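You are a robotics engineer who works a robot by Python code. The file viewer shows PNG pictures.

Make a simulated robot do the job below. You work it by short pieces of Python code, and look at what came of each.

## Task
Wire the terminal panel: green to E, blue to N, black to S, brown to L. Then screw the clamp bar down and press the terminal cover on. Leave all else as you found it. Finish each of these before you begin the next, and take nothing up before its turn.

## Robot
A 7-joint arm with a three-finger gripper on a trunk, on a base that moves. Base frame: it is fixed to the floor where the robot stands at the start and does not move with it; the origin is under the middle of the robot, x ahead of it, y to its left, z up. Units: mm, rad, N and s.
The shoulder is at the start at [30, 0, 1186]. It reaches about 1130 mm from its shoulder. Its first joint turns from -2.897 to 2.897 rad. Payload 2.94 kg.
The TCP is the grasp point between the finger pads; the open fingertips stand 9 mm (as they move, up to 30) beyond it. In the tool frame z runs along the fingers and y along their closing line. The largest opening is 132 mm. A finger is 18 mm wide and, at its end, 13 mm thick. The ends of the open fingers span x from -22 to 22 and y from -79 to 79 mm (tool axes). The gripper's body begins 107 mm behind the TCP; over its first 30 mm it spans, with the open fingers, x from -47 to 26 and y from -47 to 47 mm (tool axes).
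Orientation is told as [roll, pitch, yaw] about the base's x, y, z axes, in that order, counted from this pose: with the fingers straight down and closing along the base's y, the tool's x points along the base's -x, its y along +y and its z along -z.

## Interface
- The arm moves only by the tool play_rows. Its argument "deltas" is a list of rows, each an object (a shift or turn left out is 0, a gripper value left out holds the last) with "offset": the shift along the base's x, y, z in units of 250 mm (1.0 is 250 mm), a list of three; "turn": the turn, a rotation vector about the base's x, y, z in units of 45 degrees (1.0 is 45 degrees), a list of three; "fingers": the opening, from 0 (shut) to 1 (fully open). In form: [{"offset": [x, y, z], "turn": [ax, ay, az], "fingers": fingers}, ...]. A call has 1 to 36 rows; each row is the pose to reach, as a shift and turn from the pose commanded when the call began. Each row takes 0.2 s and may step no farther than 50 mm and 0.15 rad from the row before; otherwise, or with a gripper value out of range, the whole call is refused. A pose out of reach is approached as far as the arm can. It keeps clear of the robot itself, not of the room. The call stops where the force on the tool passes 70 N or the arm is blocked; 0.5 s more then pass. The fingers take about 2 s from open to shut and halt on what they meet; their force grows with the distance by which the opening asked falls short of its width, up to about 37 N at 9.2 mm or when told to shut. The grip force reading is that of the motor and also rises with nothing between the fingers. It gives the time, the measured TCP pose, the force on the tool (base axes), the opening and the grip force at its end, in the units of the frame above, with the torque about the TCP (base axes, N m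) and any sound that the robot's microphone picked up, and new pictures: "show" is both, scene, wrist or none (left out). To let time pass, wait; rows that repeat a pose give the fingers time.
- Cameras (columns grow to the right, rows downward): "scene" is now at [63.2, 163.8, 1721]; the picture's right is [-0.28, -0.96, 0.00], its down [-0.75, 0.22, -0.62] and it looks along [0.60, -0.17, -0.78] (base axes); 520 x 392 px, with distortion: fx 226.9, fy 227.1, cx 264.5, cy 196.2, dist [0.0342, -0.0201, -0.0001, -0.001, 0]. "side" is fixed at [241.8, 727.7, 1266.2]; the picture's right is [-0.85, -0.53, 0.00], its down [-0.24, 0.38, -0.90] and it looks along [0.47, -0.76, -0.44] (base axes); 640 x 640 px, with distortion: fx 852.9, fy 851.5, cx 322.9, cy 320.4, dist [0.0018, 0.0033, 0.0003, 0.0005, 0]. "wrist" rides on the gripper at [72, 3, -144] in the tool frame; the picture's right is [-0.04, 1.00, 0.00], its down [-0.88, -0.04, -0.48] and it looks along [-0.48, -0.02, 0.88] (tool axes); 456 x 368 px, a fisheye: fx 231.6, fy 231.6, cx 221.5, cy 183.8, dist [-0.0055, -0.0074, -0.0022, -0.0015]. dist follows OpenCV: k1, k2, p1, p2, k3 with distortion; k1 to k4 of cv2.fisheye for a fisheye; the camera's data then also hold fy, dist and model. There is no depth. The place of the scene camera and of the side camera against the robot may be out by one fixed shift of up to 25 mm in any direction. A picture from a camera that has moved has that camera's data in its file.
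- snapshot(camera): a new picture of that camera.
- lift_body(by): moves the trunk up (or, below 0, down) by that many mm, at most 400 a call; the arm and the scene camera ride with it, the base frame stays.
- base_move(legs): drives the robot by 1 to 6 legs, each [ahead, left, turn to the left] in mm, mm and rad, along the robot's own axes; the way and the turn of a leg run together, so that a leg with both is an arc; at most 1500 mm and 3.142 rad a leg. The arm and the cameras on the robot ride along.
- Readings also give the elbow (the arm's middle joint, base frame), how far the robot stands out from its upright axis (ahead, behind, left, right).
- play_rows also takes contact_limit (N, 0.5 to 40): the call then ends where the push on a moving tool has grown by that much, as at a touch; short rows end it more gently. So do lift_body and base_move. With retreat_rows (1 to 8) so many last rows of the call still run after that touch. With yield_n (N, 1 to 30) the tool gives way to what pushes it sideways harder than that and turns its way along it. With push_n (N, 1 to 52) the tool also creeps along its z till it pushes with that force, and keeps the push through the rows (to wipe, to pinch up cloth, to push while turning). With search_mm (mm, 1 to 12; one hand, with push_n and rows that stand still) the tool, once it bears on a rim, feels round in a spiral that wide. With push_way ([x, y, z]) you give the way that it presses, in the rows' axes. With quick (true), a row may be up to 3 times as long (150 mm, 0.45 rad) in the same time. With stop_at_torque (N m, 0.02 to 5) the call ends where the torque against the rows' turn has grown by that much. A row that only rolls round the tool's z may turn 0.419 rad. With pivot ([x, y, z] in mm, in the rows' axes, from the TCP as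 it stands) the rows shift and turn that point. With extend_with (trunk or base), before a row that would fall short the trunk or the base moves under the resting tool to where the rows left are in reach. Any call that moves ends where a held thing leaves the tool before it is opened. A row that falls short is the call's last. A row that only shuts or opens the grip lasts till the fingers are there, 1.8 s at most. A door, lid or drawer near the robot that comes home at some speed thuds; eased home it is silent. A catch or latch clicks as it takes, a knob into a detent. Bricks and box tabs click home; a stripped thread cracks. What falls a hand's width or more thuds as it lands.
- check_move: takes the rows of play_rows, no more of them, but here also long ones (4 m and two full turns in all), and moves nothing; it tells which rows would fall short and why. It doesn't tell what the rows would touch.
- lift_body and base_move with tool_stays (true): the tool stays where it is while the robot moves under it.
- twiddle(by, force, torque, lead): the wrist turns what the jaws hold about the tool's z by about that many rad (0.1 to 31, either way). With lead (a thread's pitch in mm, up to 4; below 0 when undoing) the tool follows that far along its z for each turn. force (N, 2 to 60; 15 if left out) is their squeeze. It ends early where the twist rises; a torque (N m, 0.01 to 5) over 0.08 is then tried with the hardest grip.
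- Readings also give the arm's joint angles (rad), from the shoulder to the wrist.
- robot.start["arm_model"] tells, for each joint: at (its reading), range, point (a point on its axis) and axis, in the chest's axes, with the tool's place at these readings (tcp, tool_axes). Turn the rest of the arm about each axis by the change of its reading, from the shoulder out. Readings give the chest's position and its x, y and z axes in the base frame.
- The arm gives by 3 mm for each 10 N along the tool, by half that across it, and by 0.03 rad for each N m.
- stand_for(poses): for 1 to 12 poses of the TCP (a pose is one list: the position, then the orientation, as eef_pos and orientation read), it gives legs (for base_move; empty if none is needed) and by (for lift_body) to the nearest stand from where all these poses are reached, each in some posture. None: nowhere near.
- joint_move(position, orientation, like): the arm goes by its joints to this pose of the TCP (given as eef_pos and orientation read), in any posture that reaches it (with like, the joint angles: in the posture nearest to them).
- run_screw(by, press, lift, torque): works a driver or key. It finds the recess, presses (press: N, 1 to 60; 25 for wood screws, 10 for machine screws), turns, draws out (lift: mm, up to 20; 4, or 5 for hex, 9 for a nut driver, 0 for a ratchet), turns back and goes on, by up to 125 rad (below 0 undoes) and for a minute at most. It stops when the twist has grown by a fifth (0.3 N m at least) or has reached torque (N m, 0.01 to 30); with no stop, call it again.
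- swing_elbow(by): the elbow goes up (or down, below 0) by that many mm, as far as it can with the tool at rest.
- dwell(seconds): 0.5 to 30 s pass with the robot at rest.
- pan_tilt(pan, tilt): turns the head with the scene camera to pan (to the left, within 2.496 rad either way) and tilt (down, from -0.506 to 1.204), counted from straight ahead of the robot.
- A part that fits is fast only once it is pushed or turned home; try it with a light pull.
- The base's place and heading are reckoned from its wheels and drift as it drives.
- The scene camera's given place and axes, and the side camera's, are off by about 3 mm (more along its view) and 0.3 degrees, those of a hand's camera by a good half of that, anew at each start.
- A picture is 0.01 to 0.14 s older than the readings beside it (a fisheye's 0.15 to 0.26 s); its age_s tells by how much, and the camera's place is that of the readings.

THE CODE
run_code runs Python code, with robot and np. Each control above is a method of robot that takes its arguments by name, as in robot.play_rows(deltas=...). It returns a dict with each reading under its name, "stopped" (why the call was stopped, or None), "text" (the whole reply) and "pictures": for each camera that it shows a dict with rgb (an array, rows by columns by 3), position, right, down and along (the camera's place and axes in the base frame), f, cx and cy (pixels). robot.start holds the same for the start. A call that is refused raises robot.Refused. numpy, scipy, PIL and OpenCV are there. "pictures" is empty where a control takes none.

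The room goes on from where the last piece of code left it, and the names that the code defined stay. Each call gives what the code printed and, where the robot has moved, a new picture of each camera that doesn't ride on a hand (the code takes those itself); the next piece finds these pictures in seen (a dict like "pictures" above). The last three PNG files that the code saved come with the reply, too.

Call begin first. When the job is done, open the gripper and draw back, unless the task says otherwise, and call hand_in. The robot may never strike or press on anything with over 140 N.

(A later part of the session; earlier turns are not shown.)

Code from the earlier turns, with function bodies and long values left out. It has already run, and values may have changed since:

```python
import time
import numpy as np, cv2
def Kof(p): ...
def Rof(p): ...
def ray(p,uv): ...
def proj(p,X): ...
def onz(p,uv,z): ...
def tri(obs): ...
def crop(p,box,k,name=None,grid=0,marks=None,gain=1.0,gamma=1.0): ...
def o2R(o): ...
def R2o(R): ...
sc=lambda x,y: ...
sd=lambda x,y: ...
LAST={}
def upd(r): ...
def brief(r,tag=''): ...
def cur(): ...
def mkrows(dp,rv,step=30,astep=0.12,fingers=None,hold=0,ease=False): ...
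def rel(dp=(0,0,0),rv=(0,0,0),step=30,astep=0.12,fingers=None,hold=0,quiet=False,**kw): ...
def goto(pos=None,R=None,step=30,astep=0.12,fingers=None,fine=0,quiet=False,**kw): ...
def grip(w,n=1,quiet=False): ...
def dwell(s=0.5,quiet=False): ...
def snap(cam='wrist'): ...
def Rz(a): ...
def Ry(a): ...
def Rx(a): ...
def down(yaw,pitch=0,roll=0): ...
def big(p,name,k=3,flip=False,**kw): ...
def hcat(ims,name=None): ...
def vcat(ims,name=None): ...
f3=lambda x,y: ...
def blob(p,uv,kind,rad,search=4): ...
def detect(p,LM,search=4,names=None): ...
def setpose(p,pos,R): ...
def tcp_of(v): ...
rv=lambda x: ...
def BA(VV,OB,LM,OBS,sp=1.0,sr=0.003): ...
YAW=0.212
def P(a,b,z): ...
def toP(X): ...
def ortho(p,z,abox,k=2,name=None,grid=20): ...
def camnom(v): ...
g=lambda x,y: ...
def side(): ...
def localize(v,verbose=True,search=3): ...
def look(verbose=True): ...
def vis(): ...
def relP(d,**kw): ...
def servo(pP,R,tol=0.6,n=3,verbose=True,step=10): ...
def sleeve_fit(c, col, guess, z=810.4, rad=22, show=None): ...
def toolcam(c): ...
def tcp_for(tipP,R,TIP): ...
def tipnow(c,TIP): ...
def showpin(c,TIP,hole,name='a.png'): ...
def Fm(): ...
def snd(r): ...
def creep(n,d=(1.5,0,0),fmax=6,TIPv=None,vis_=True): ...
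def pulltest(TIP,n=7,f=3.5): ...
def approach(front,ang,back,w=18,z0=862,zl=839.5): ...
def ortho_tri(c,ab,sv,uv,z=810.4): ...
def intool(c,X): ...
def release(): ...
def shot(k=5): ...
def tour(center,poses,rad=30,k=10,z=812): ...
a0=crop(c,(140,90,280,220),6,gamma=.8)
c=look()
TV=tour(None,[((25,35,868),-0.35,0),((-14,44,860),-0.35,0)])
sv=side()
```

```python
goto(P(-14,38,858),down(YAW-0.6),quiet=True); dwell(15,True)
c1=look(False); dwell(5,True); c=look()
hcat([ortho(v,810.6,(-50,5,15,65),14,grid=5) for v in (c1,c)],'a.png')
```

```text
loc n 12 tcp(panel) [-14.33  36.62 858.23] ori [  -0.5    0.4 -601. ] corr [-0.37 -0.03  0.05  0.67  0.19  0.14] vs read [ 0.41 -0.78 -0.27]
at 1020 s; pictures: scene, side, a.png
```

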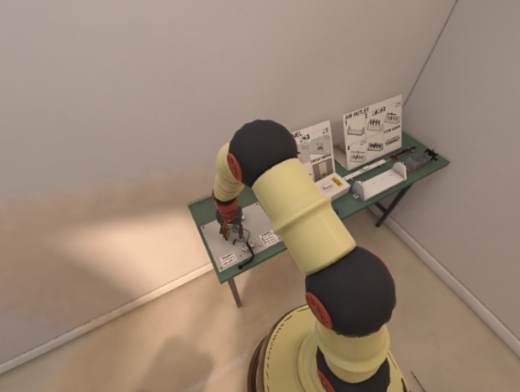

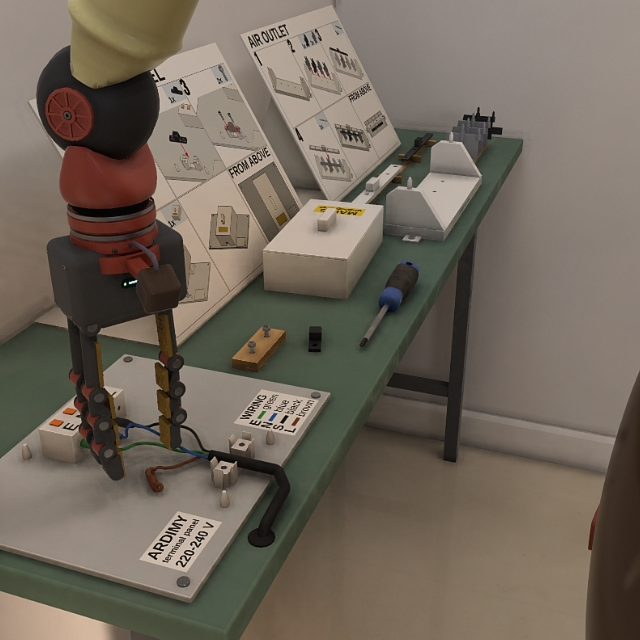

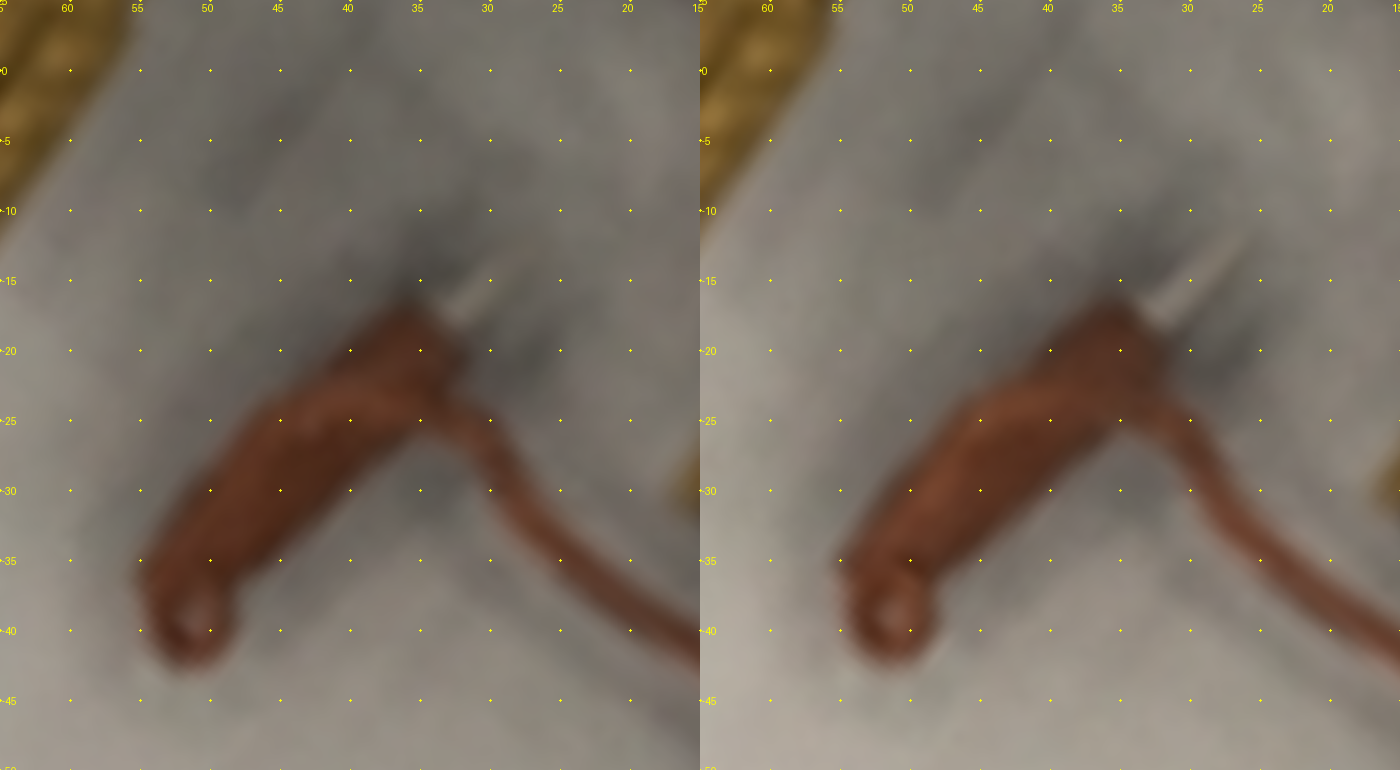

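```python
_blob0=blob
def blob(p,uv,kind,rad,search=4):
    H,W=p['rgb'].shape[:2]; u,v=uv
    if not(0<=u<W and 0<=v<H): return None
    m=int(rad*4+search+8); u0=max(0,int(u)-m); v0=max(0,int(v)-m)
    q=_blob0({'rgb':p['rgb'][v0:int(v)+m+1,u0:int(u)+m+1]},(u-u0,v-v0),kind,rad,search)
    return None if q is None else q+[u0,v0]
t0=time.time(); c=look(); print(time.time()-t0)
c=approach((-18.9,33.1),-0.83,26.5,w=19,z0=856,zl=842)
r=relP([0,0,-10],step=1,contact_limit=3); dwell(.5,True)
c=look(); a0=crop(c,(170,90,270,220),7,gamma=.8)
grip(3,1); dwell(.5); c=look(); a1=crop(c,(170,90,270,220),7,gamma=.8)
hcat([a0,a1],'a.png')
```

```text
loc n 11 tcp(panel) [-14.37  36.65 858.14] ori [  -0.9    0.1 -601. ] corr [-0.53 -0.01 -0.04  0.12  0.08  0.2 ] vs read [ 0.37 -0.75 -0.36]
4.966354846954346
servo n 10 at [-37.42  52.56 855.34] err [-0.41  0.1  -0.66] rot err [-4.7 -1.7  0.3] iters 0
servo n 10 at [-36.59  52.65 842.54] err [0.42 0.19 0.54] rot err [ 2.5 -0.7 -0.3] iters 1
 t 1032.8 pos [657.2, 308.9, 835.2] ori [-0.004, -0.001, -0.619] F [0.9, 0.7, 0.1] T [0.02, 0.02, 0.01] w 19.2 gf 0.1 stop stopped in row 9: the force on the tool changed by as much as was asked; the commanded pose now lies on the row's line, as far along as the tool got ["joints allow a turn about the tool's z of: [1.92, -3.84]", "stopped in row 9: the force on the tool changed by as much as was asked; the commanded pose now lies on the row's line, as far along as the tool got"]
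loc n 9 tcp(panel) [-37.35  53.05 835.01] ori [  -2.9   -2.5 -829.2] corr [ 0.14 -0.95 -0.74  1.42  0.4  -0.29] vs read [ 0.32 -0.42 -0.29]
 t 1034.7 pos [657.5, 308.8, 835.2] ori [0.003, 0.0, -0.619] F [0.1, 0.3, -0.6] T [0.02, -0.03, 0.03] w 8.2 gf 16.5 stop None ['mean force: [-0.16, 0.16, 0.46]', "joints allow a turn about the tool's z of: [1.92, -3.84]"]
 t 1035.2 pos [657.6, 308.8, 835.1] ori [0.003, 0.0, -0.619] F [-0.2, 0.1, -0.7] T [0.0, 0.02, 0.0] w 8.2 gf 16.5 stop None ['mean force: [0.58, 0.14, 0.09]']
loc n 8 tcp(panel) [-36.93  52.83 834.94] ori [   4.1    2.1 -829.1] corr [-1.08  0.36 -0.97  1.7   0.55 -0.27] vs read [ 0.34 -0.57 -0.16]
at 1035 s; pictures: scene, side, a.png
```

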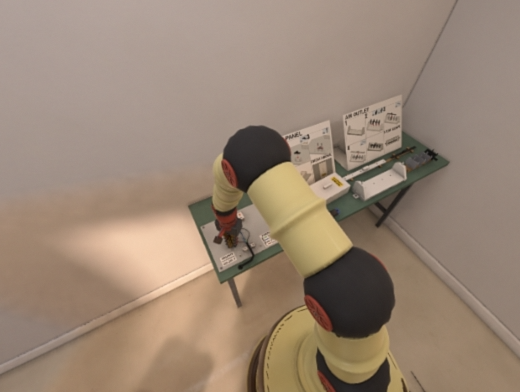

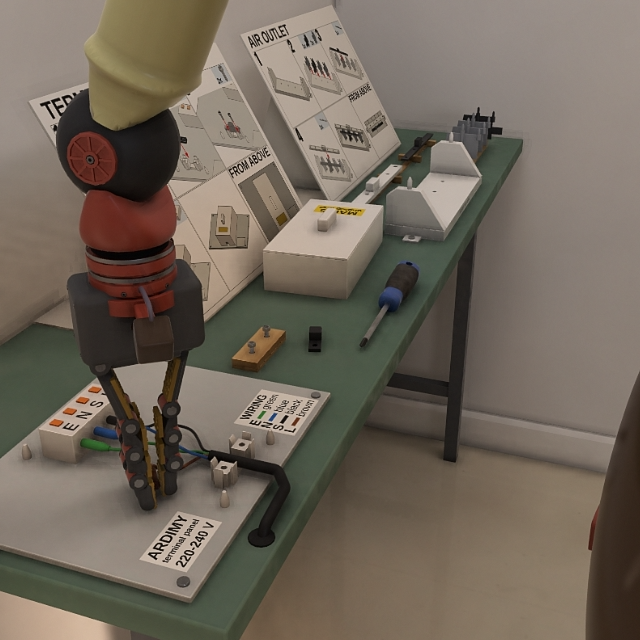

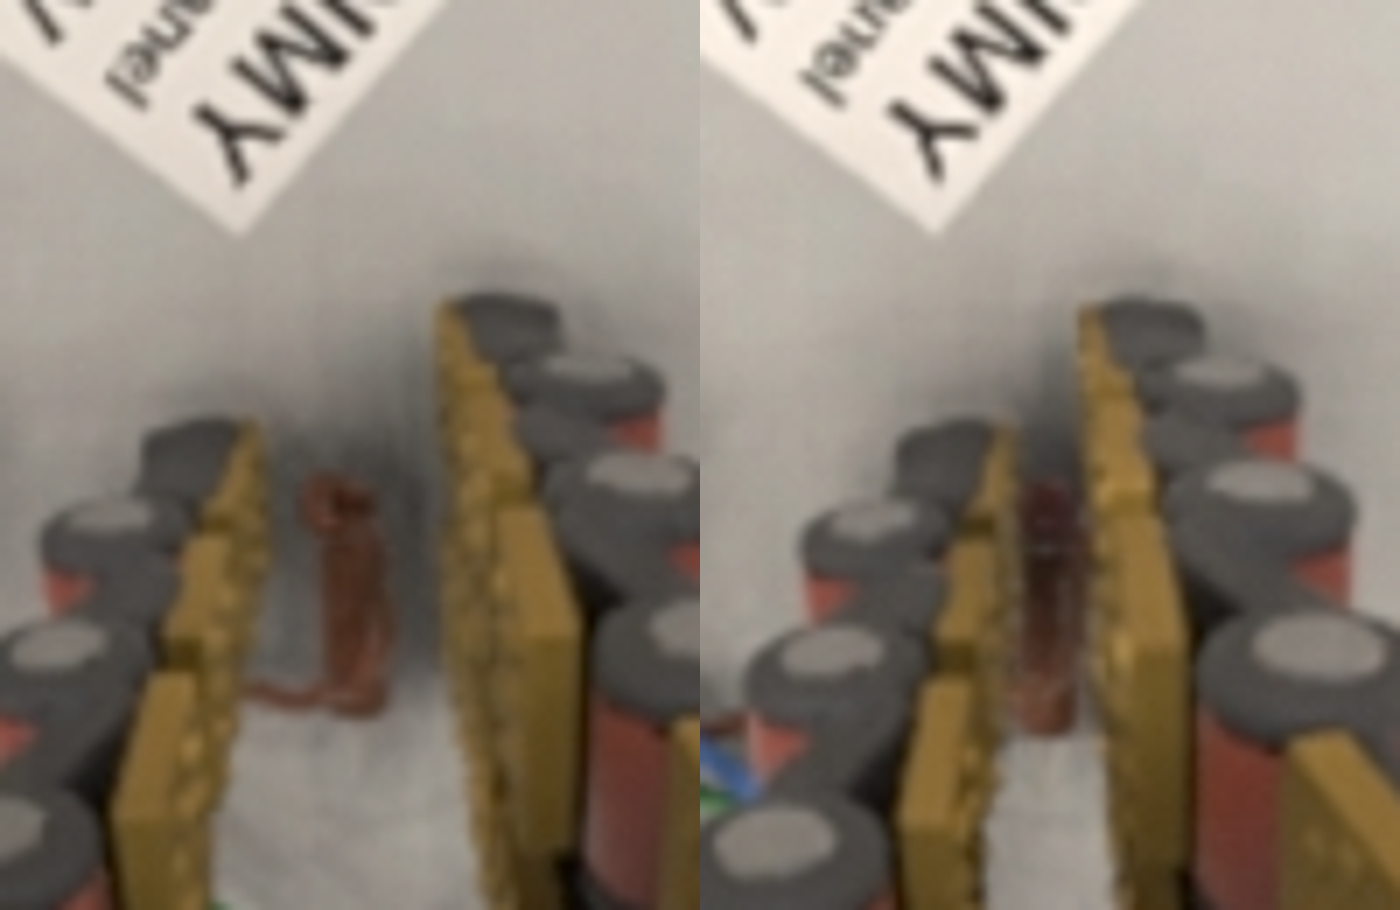

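```python
relP([0,0,2.5],quiet=True)
relP([-4,4,0],step=1.5,quiet=True); print(Fm())
root=np.array([-55,3,0.])
for i in range(9):
    p,R=cur(); piv=R@np.array([-9,-8,24.])
    rel([0,0,0],[0,0,0.2],astep=0.05,quiet=True,pivot=piv.tolist())
    for j in range(4):
        F=Fm(); q=toP(cur()[0]); u=q-root; u[2]=0; u/=np.linalg.norm(u); T=np.linalg.norm(F[:2])
        if T>2.0: relP(-1.5*u,quiet=True)
        elif T<0.8 and j<2: relP(1.5*u,quiet=True)
        else: break
    print(q,round(R2o(cur()[1])[2]-YAW,2),F)
c=look(); sv=side()
hcat([crop(c,(140,70,290,220),6,gamma=.8),crop(sv,(115,440,235,530),8,gamma=0.7,grid=5)],'a.png')
```

```text
[0.03 0.39 0.07]
[-42.89  59.62 838.3 ] -0.63 [ 0.   -0.36 -0.23]
[-44.86  61.88 838.1 ] -0.43 [ 0.05 -0.18 -0.17]
[-46.29  63.82 836.9 ] -0.23 [-0.42 -1.46 -0.4 ]
[-48.45  61.83 837.1 ] -0.04 [-0.83 -1.76 -0.52]
[-49.51  59.3  838.  ] 0.17 [-0.18 -0.86 -0.47]
[-51.47  56.86 837.3 ] 0.37 [-0.59 -1.74 -0.24]
[-52.52  53.4  837.8 ] 0.57 [-0.69 -1.5   0.02]
[-49.58  48.98 837.1 ] 0.76 [-1.09 -1.42 -0.63]
[-52.2   45.87 836.8 ] 0.97 [-0.3  -1.01 -0.27]
loc n 10 tcp(panel) [-51.82  45.16 836.61] ori [  5.1  -1.  967.4] corr [-0.06  0.33  0.11 -0.62  0.92 -1.33] vs read [ 0.38 -0.71 -0.19]
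at 1063 s; pictures: scene, side, a.png
```

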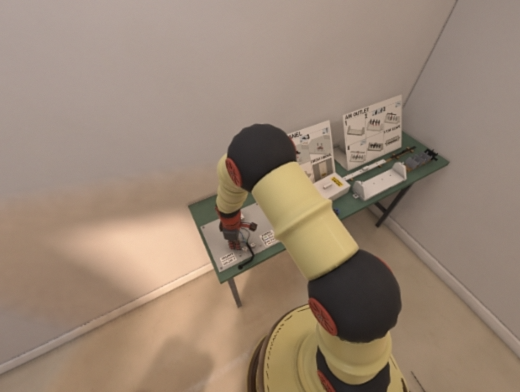

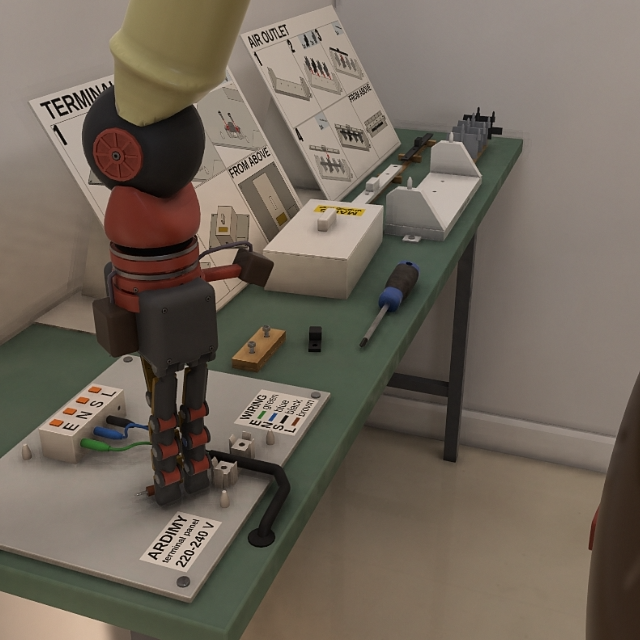

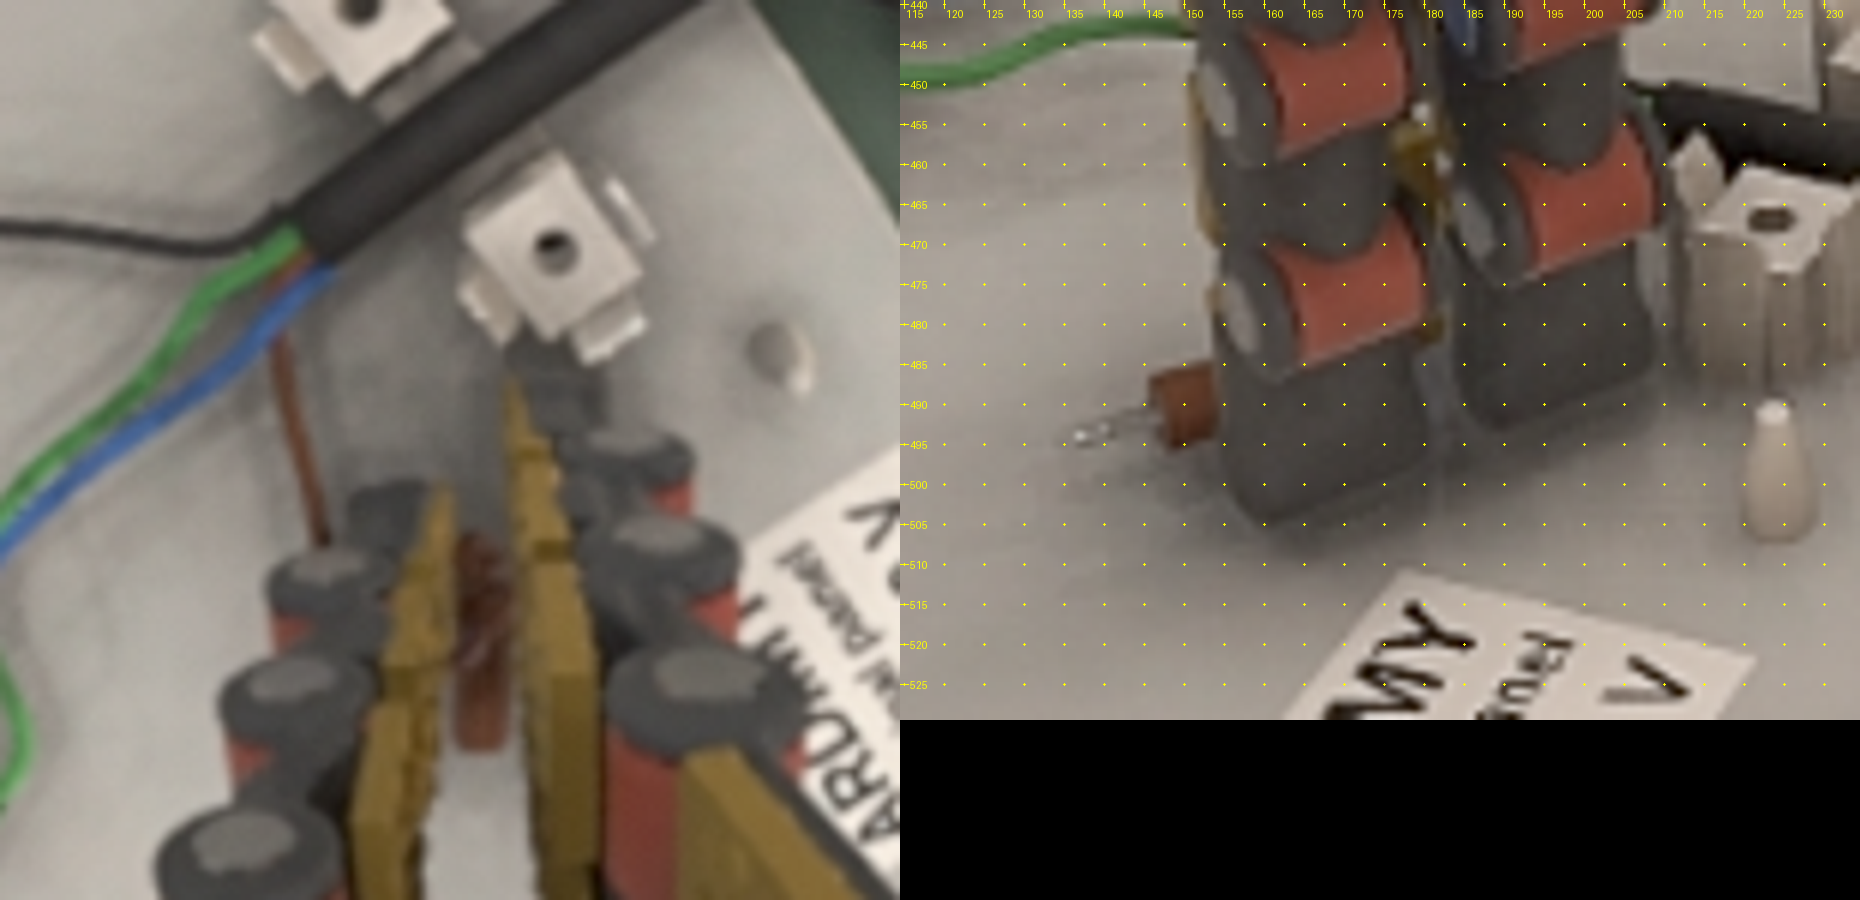

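```python
relP([2.5,-0.8,0],quiet=True)
relP([0,0,-1.5],step=1,quiet=True)
grip(15,1,True); relP([0,0,16],step=6,quiet=True)
rel(Rz(YAW)@np.array([20,10,2.]),[0,0,-0.45],step=12,astep=0.14,fingers=26/132.3,quiet=True,hold=1)
c=look(); print(LAST['time_s'])
print(sleeve_fit(c,'r',(-35,50),rad=25))
ortho(c,810.6,(-70,0,15,85),12,'a.png',grid=5)
```

```text
loc n 11 tcp(panel) [-28.18  54.5  854.52] ori [  2.9   2.8 514.3] corr [ 0.32 -0.52  0.47 -0.93  0.95 -1.34] vs read [1.24 0.24 0.82]
1067.6
(array([-39.9 ,  69.89]), array([-0.85, -0.52]), np.float64(-11.455163000476684), np.float64(9.40230093053778), np.float64(-5.765320228983164), np.float64(4.188332593240829))
at 1068 s; pictures: scene, side, a.png
```

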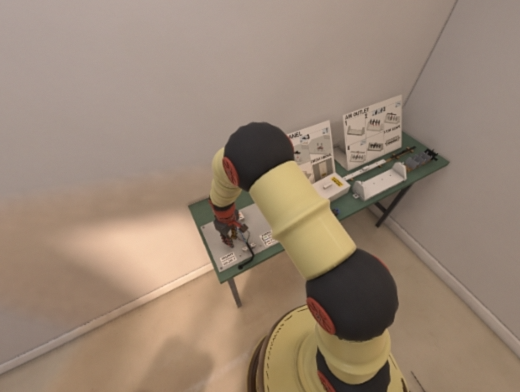

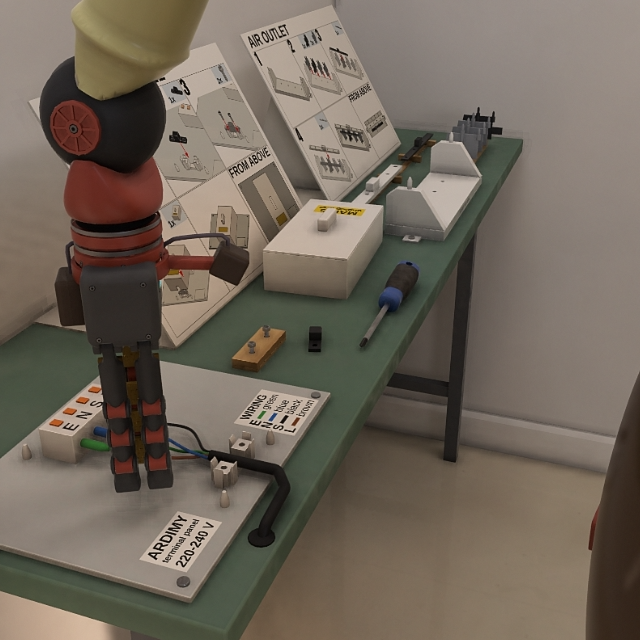

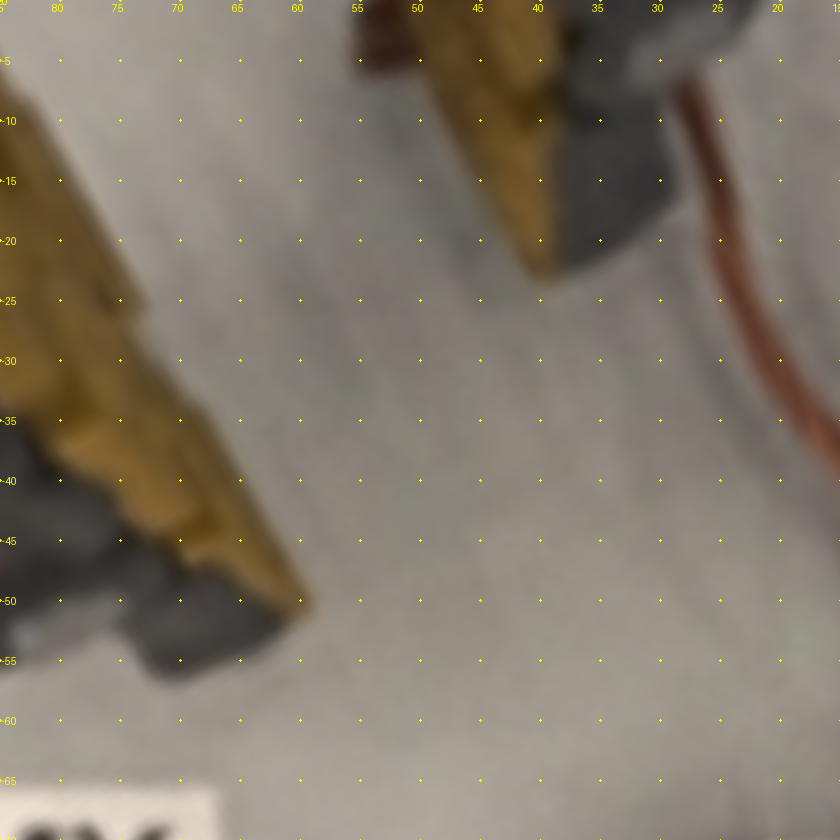

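```python
c=look(); sv=side()
hcat([crop(c,(130,80,300,240),6,gamma=.8),crop(sv,(95,420,215,520),8,gamma=0.7,grid=5)],'a.png')
```

```text
loc n 11 tcp(panel) [-28.53  54.22 854.4 ] ori [  3.1   2.6 515.6] corr [-0.03 -0.88  0.56 -0.52  0.81 -0.54] vs read [ 0.89 -0.04  0.7 ]
at 1071 s; pictures: a.png
```

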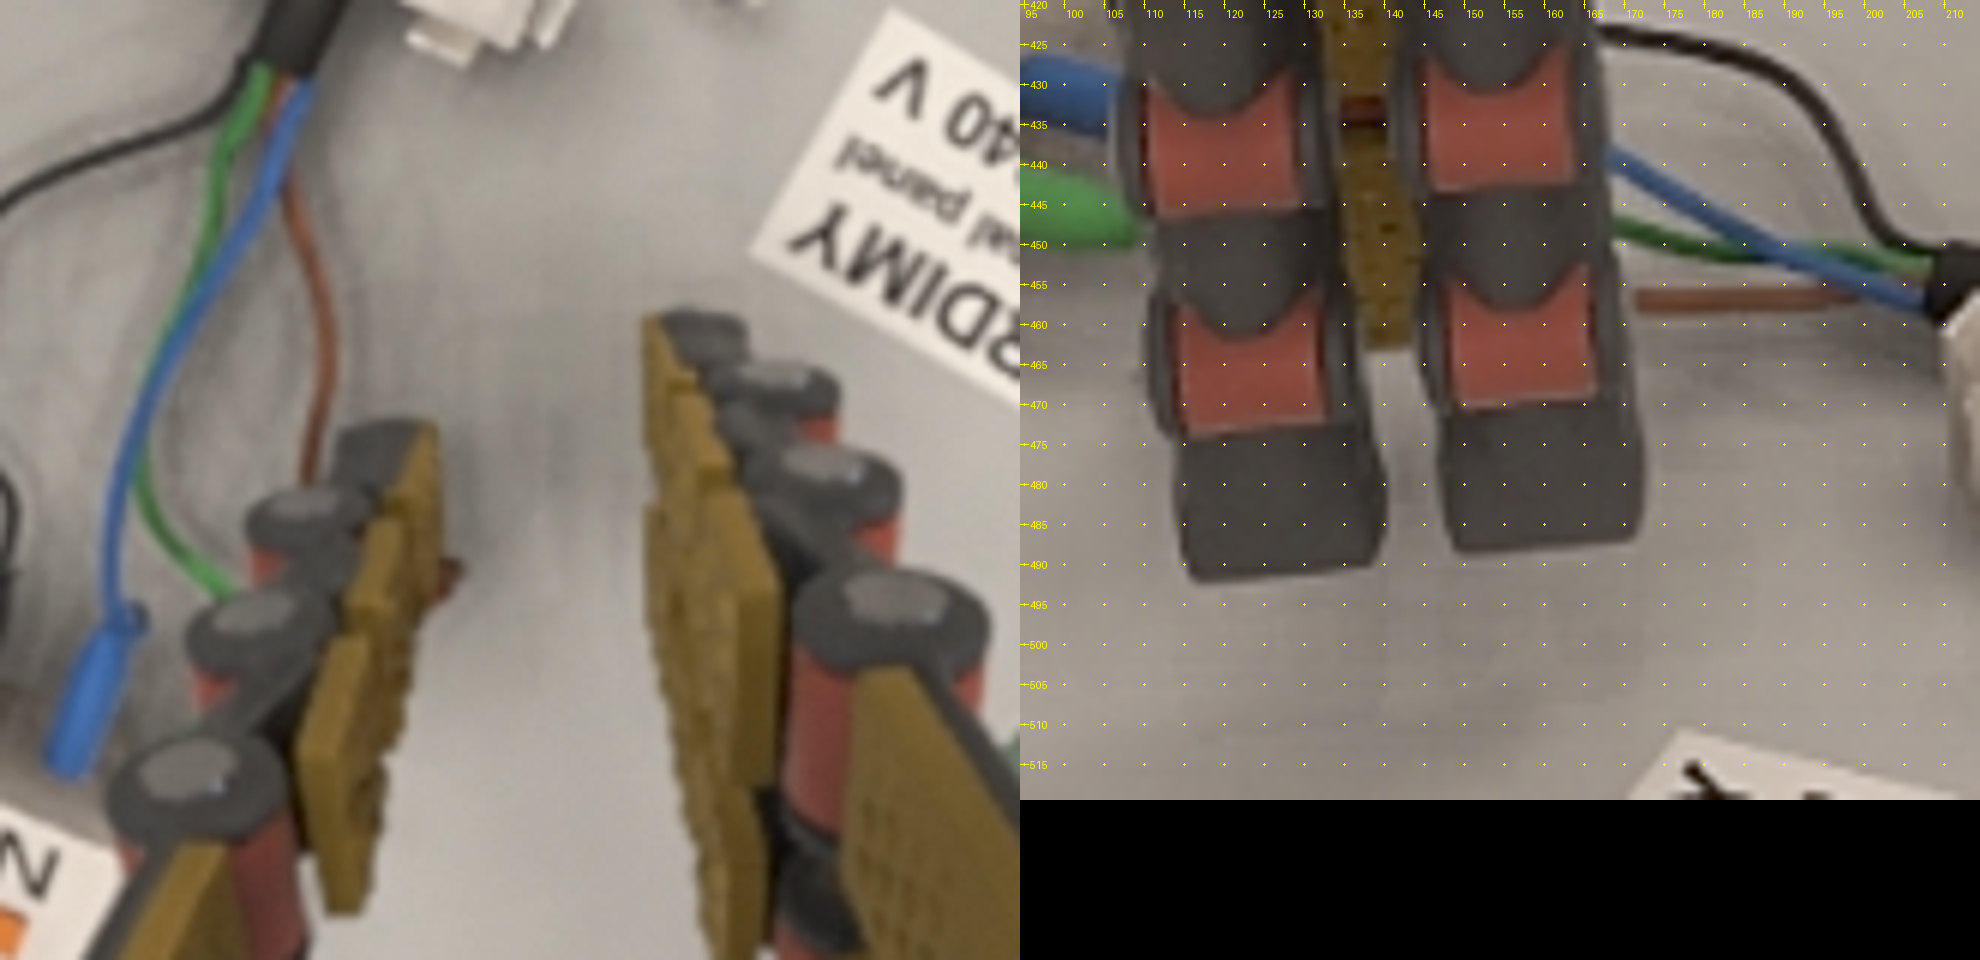

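```python
relP([0,0,10],step=4,quiet=True); grip(60,1,True)
goto(P(0,42,866),down(YAW-0.2),quiet=True); dwell(.5,True)
c=look(); sv=side()
hcat([ortho(c,811,(-60,45,-10,80),9,grid=10),crop(sv,(75,420,215,520),7,gamma=0.7,grid=10)],'a.png')
```

```text
loc n 11 tcp(panel) [  1.75  41.3  866.9 ] ori [  -1.8   -1.2 -196.3] corr [-0.16  0.53 -0.31 -0.14  0.58  1.15] vs read [ 0.28 -1.09  0.6 ]
at 1078 s; pictures: scene, side, a.png
```

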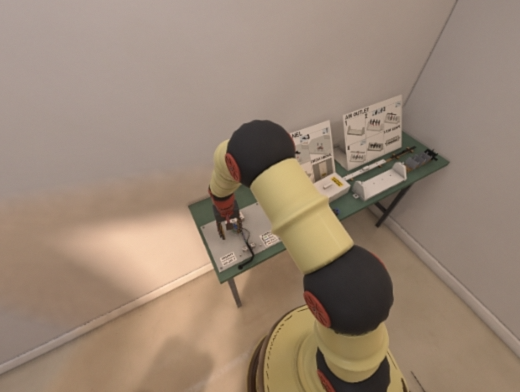

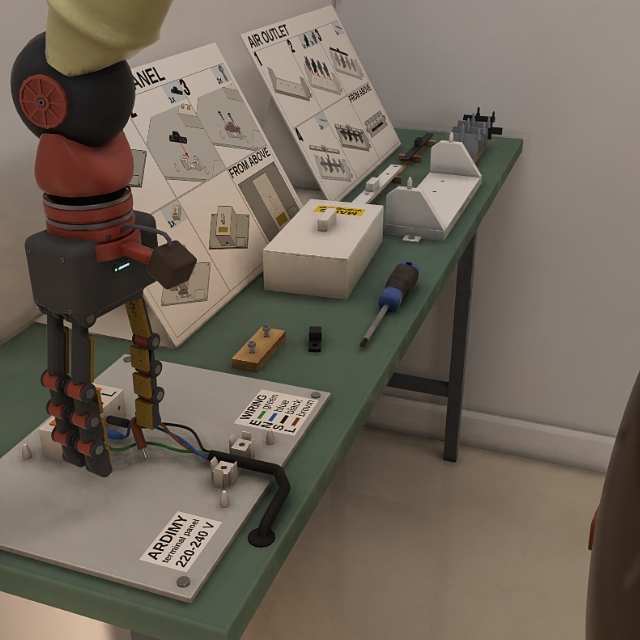

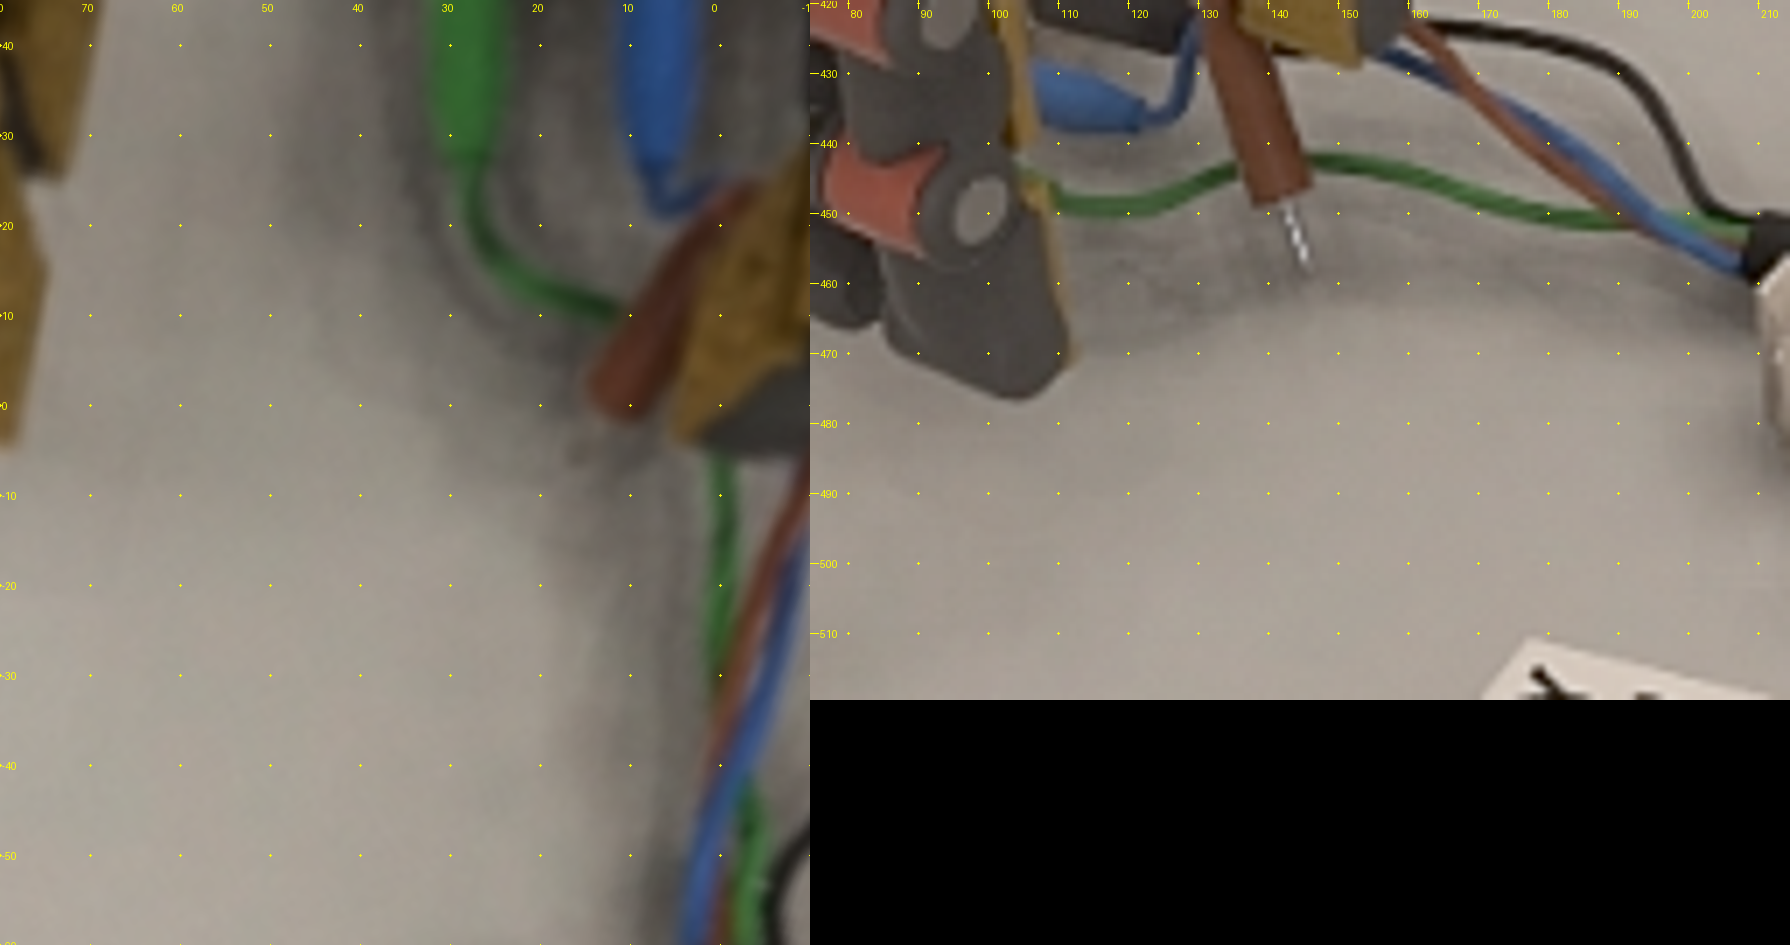

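```python
print(Fm())
a0=crop(c,(100,80,260,230),5,gamma=.8); b0=crop(sv,(95,380,215,480),7,gamma=0.7)
relP([-12,30,-3],step=3,contact_limit=3); print(Fm())
c=look(); sv=side()
vcat([hcat([a0,b0]),hcat([crop(c,(100,80,260,230),5,gamma=.8),crop(sv,(95,400,215,500),7,gamma=0.7,grid=10)])],'a.png')
```

```text
[-1.11  0.29 -0.6 ]
 t 1081.3 pos [678.0, 332.5, 863.7] ori [-0.004, -0.004, 0.016] F [-0.7, -0.1, 0.0] T [0.01, 0.01, 0.02] w 59.8 gf 0.1 stop None ["joints allow a turn about the tool's z of: [2.618, -3.316]"]
[ 0.22  0.45 -0.4 ]
loc n 12 tcp(panel) [-11.07  71.49 863.83] ori [  -3.1   -3.2 -193.9] corr [-0.58 -0.21 -0.66  0.43  0.88 -0.95] vs read [ 1.28 -0.78  0.13]
at 1082 s; pictures: scene, side, a.png
```

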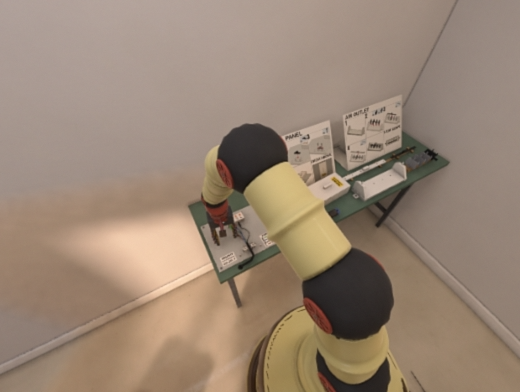

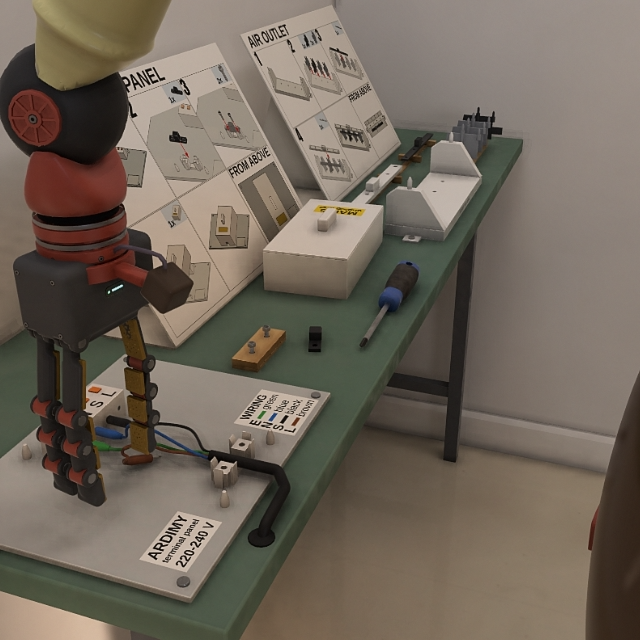

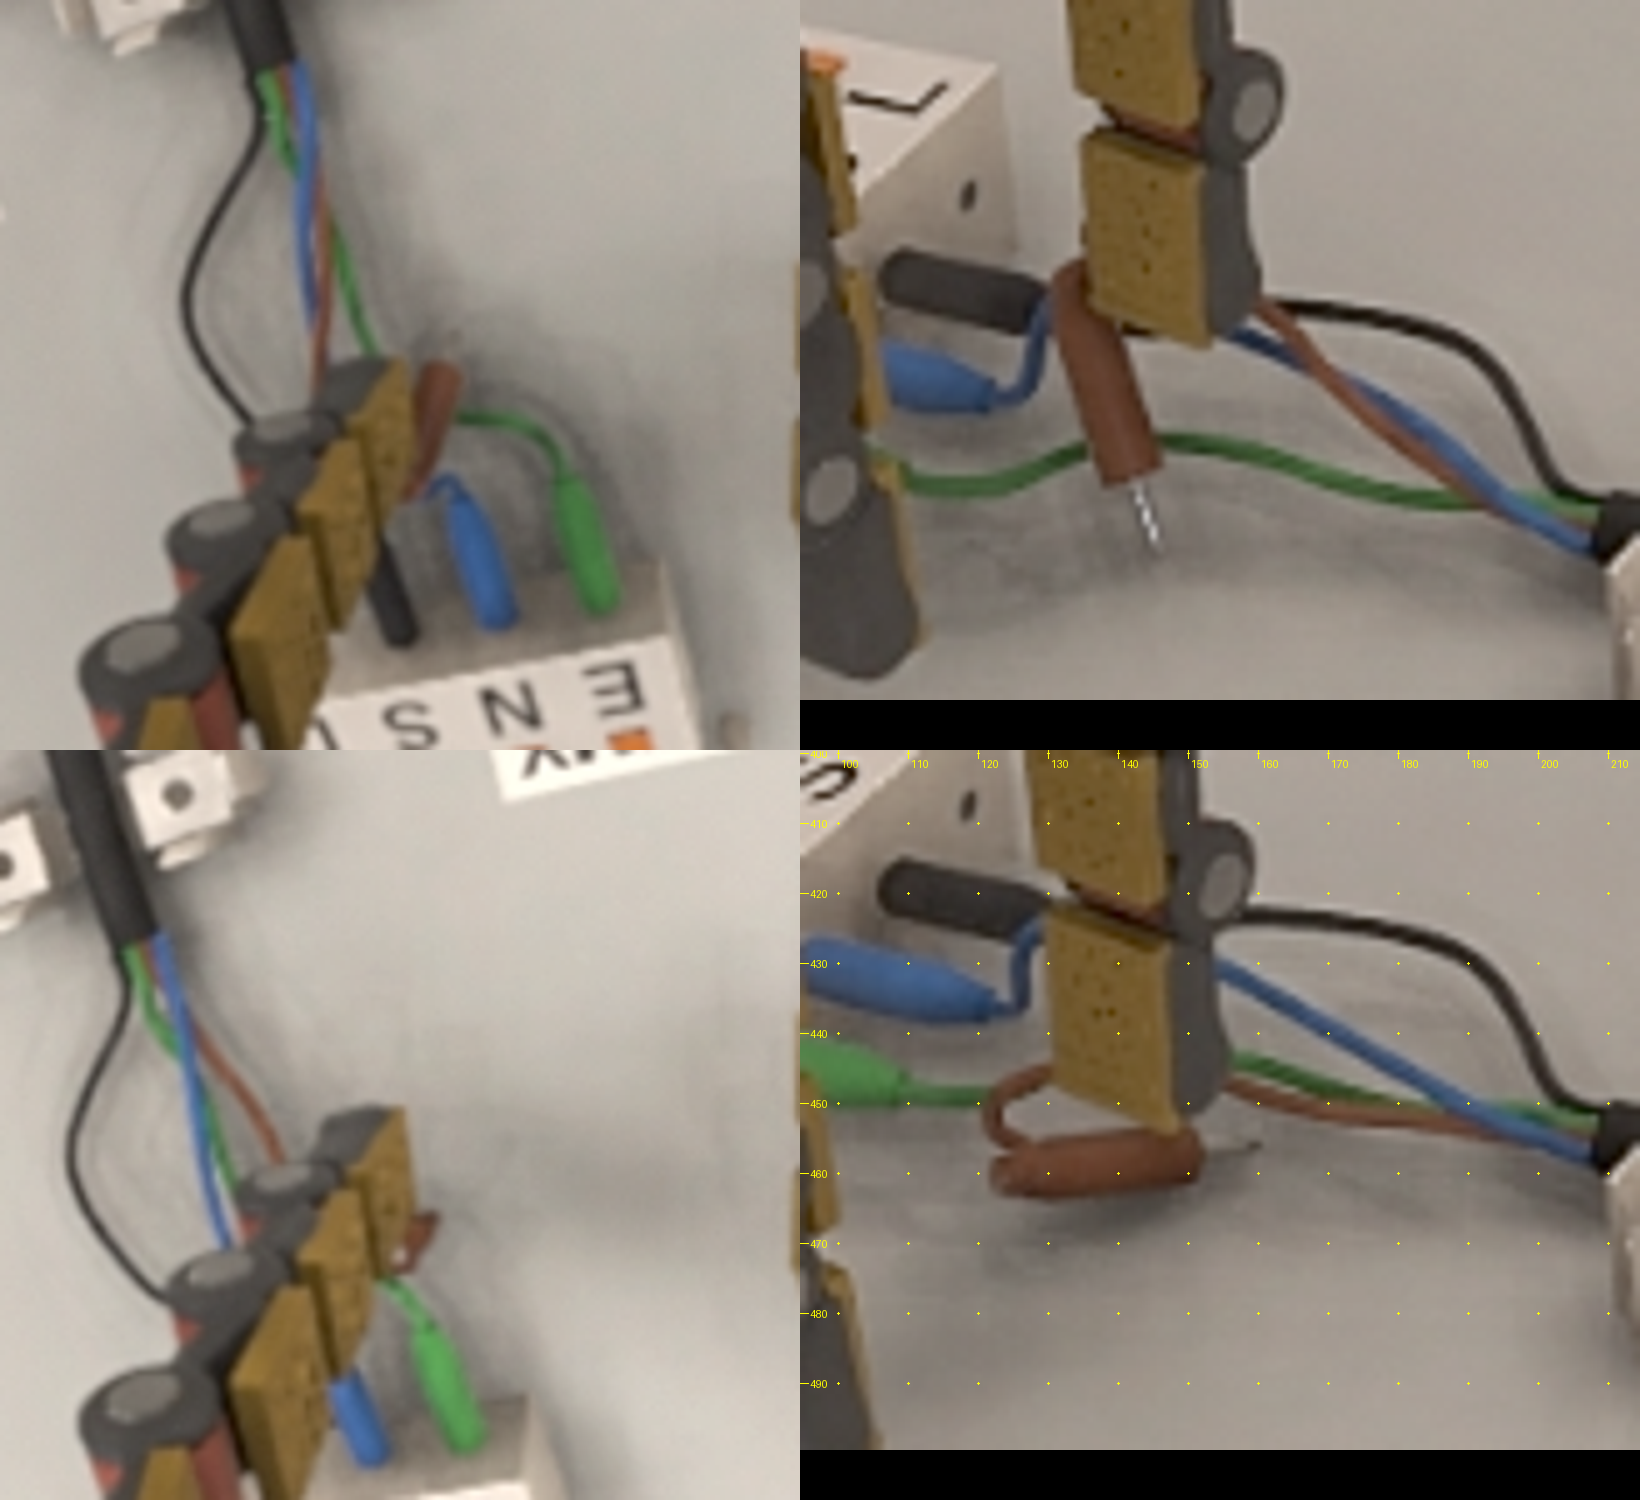

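```python
relP([0,4,10],step=3,contact_limit=3); dwell(2,True)
sv=side(); b0=crop(sv,(95,400,215,500),7,gamma=0.7,grid=10); c=look()
hcat([crop(c,(100,80,260,230),5,gamma=.8),b0],'a.png')
```

```text
t 1086.3 pos [677.1, 336.9, 872.8] ori [-0.004, -0.004, 0.016] F [0.3, -0.3, -0.2] T [0.0, 0.0, 0.01] w 59.8 gf 0.0 stop None ["joints allow a turn about the tool's z of: [2.618, -3.316]"]
loc n 11 tcp(panel) [-11.67  76.41 873.13] ori [  -3.    -2.4 -194. ] corr [-0.06 -0.5  -0.58  0.22  0.67  0.04] vs read [ 0.32 -0.39  0.43]
at 1089 s; pictures: scene, side, a.png
```

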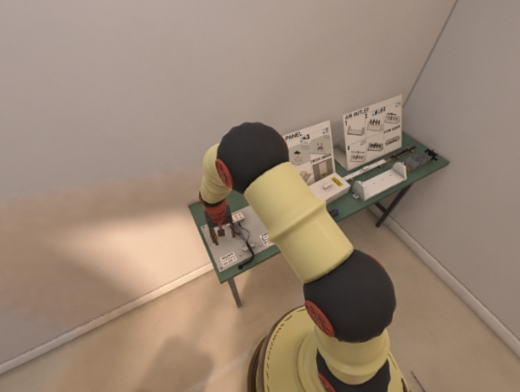

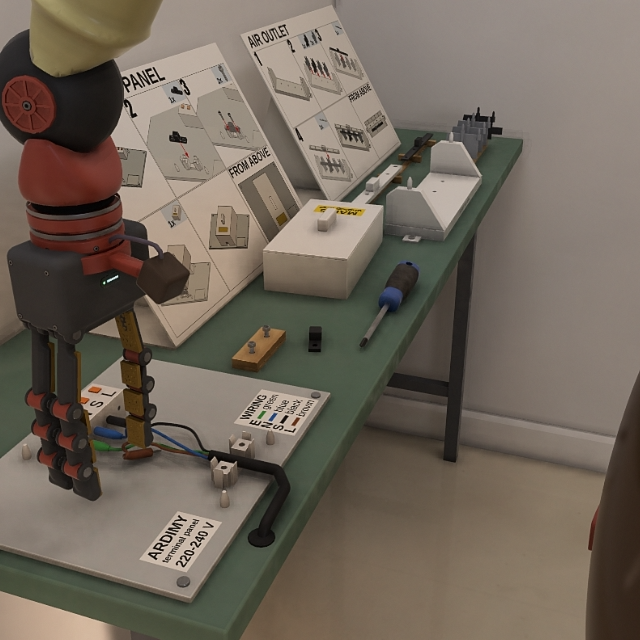

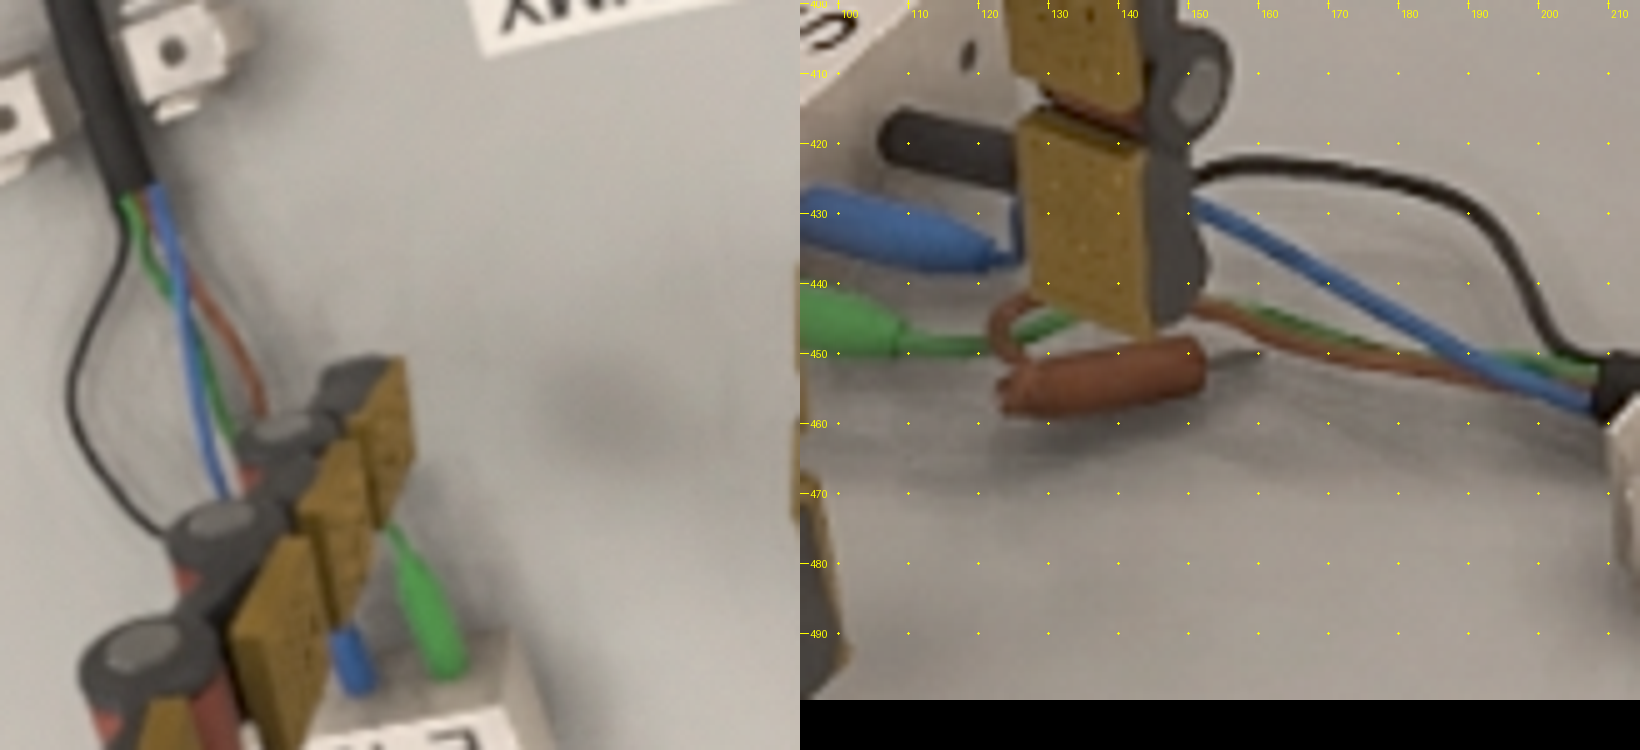

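```python
ims=[]
for d in ([-4,8,8],[-6,10,8]):
    relP(d,step=2,contact_limit=2.5,quiet=True); dwell(1,True); print(Fm(),toP(cur()[0]))
    sv=side(); c=look(False)
    ims.append(hcat([crop(c,(100,80,260,230),4.5,gamma=.8),crop(sv,(95,400,215,500),7,gamma=0.7,grid=10)]))
vcat(ims,'a.png')
```

```text
[-0.11 -0.42 -0.3 ] [-15.74  85.48 881.3 ]
[-0.    0.07 -0.06] [-20.26  94.43 888.3 ]
at 1099 s; pictures: scene, side, a.png
```

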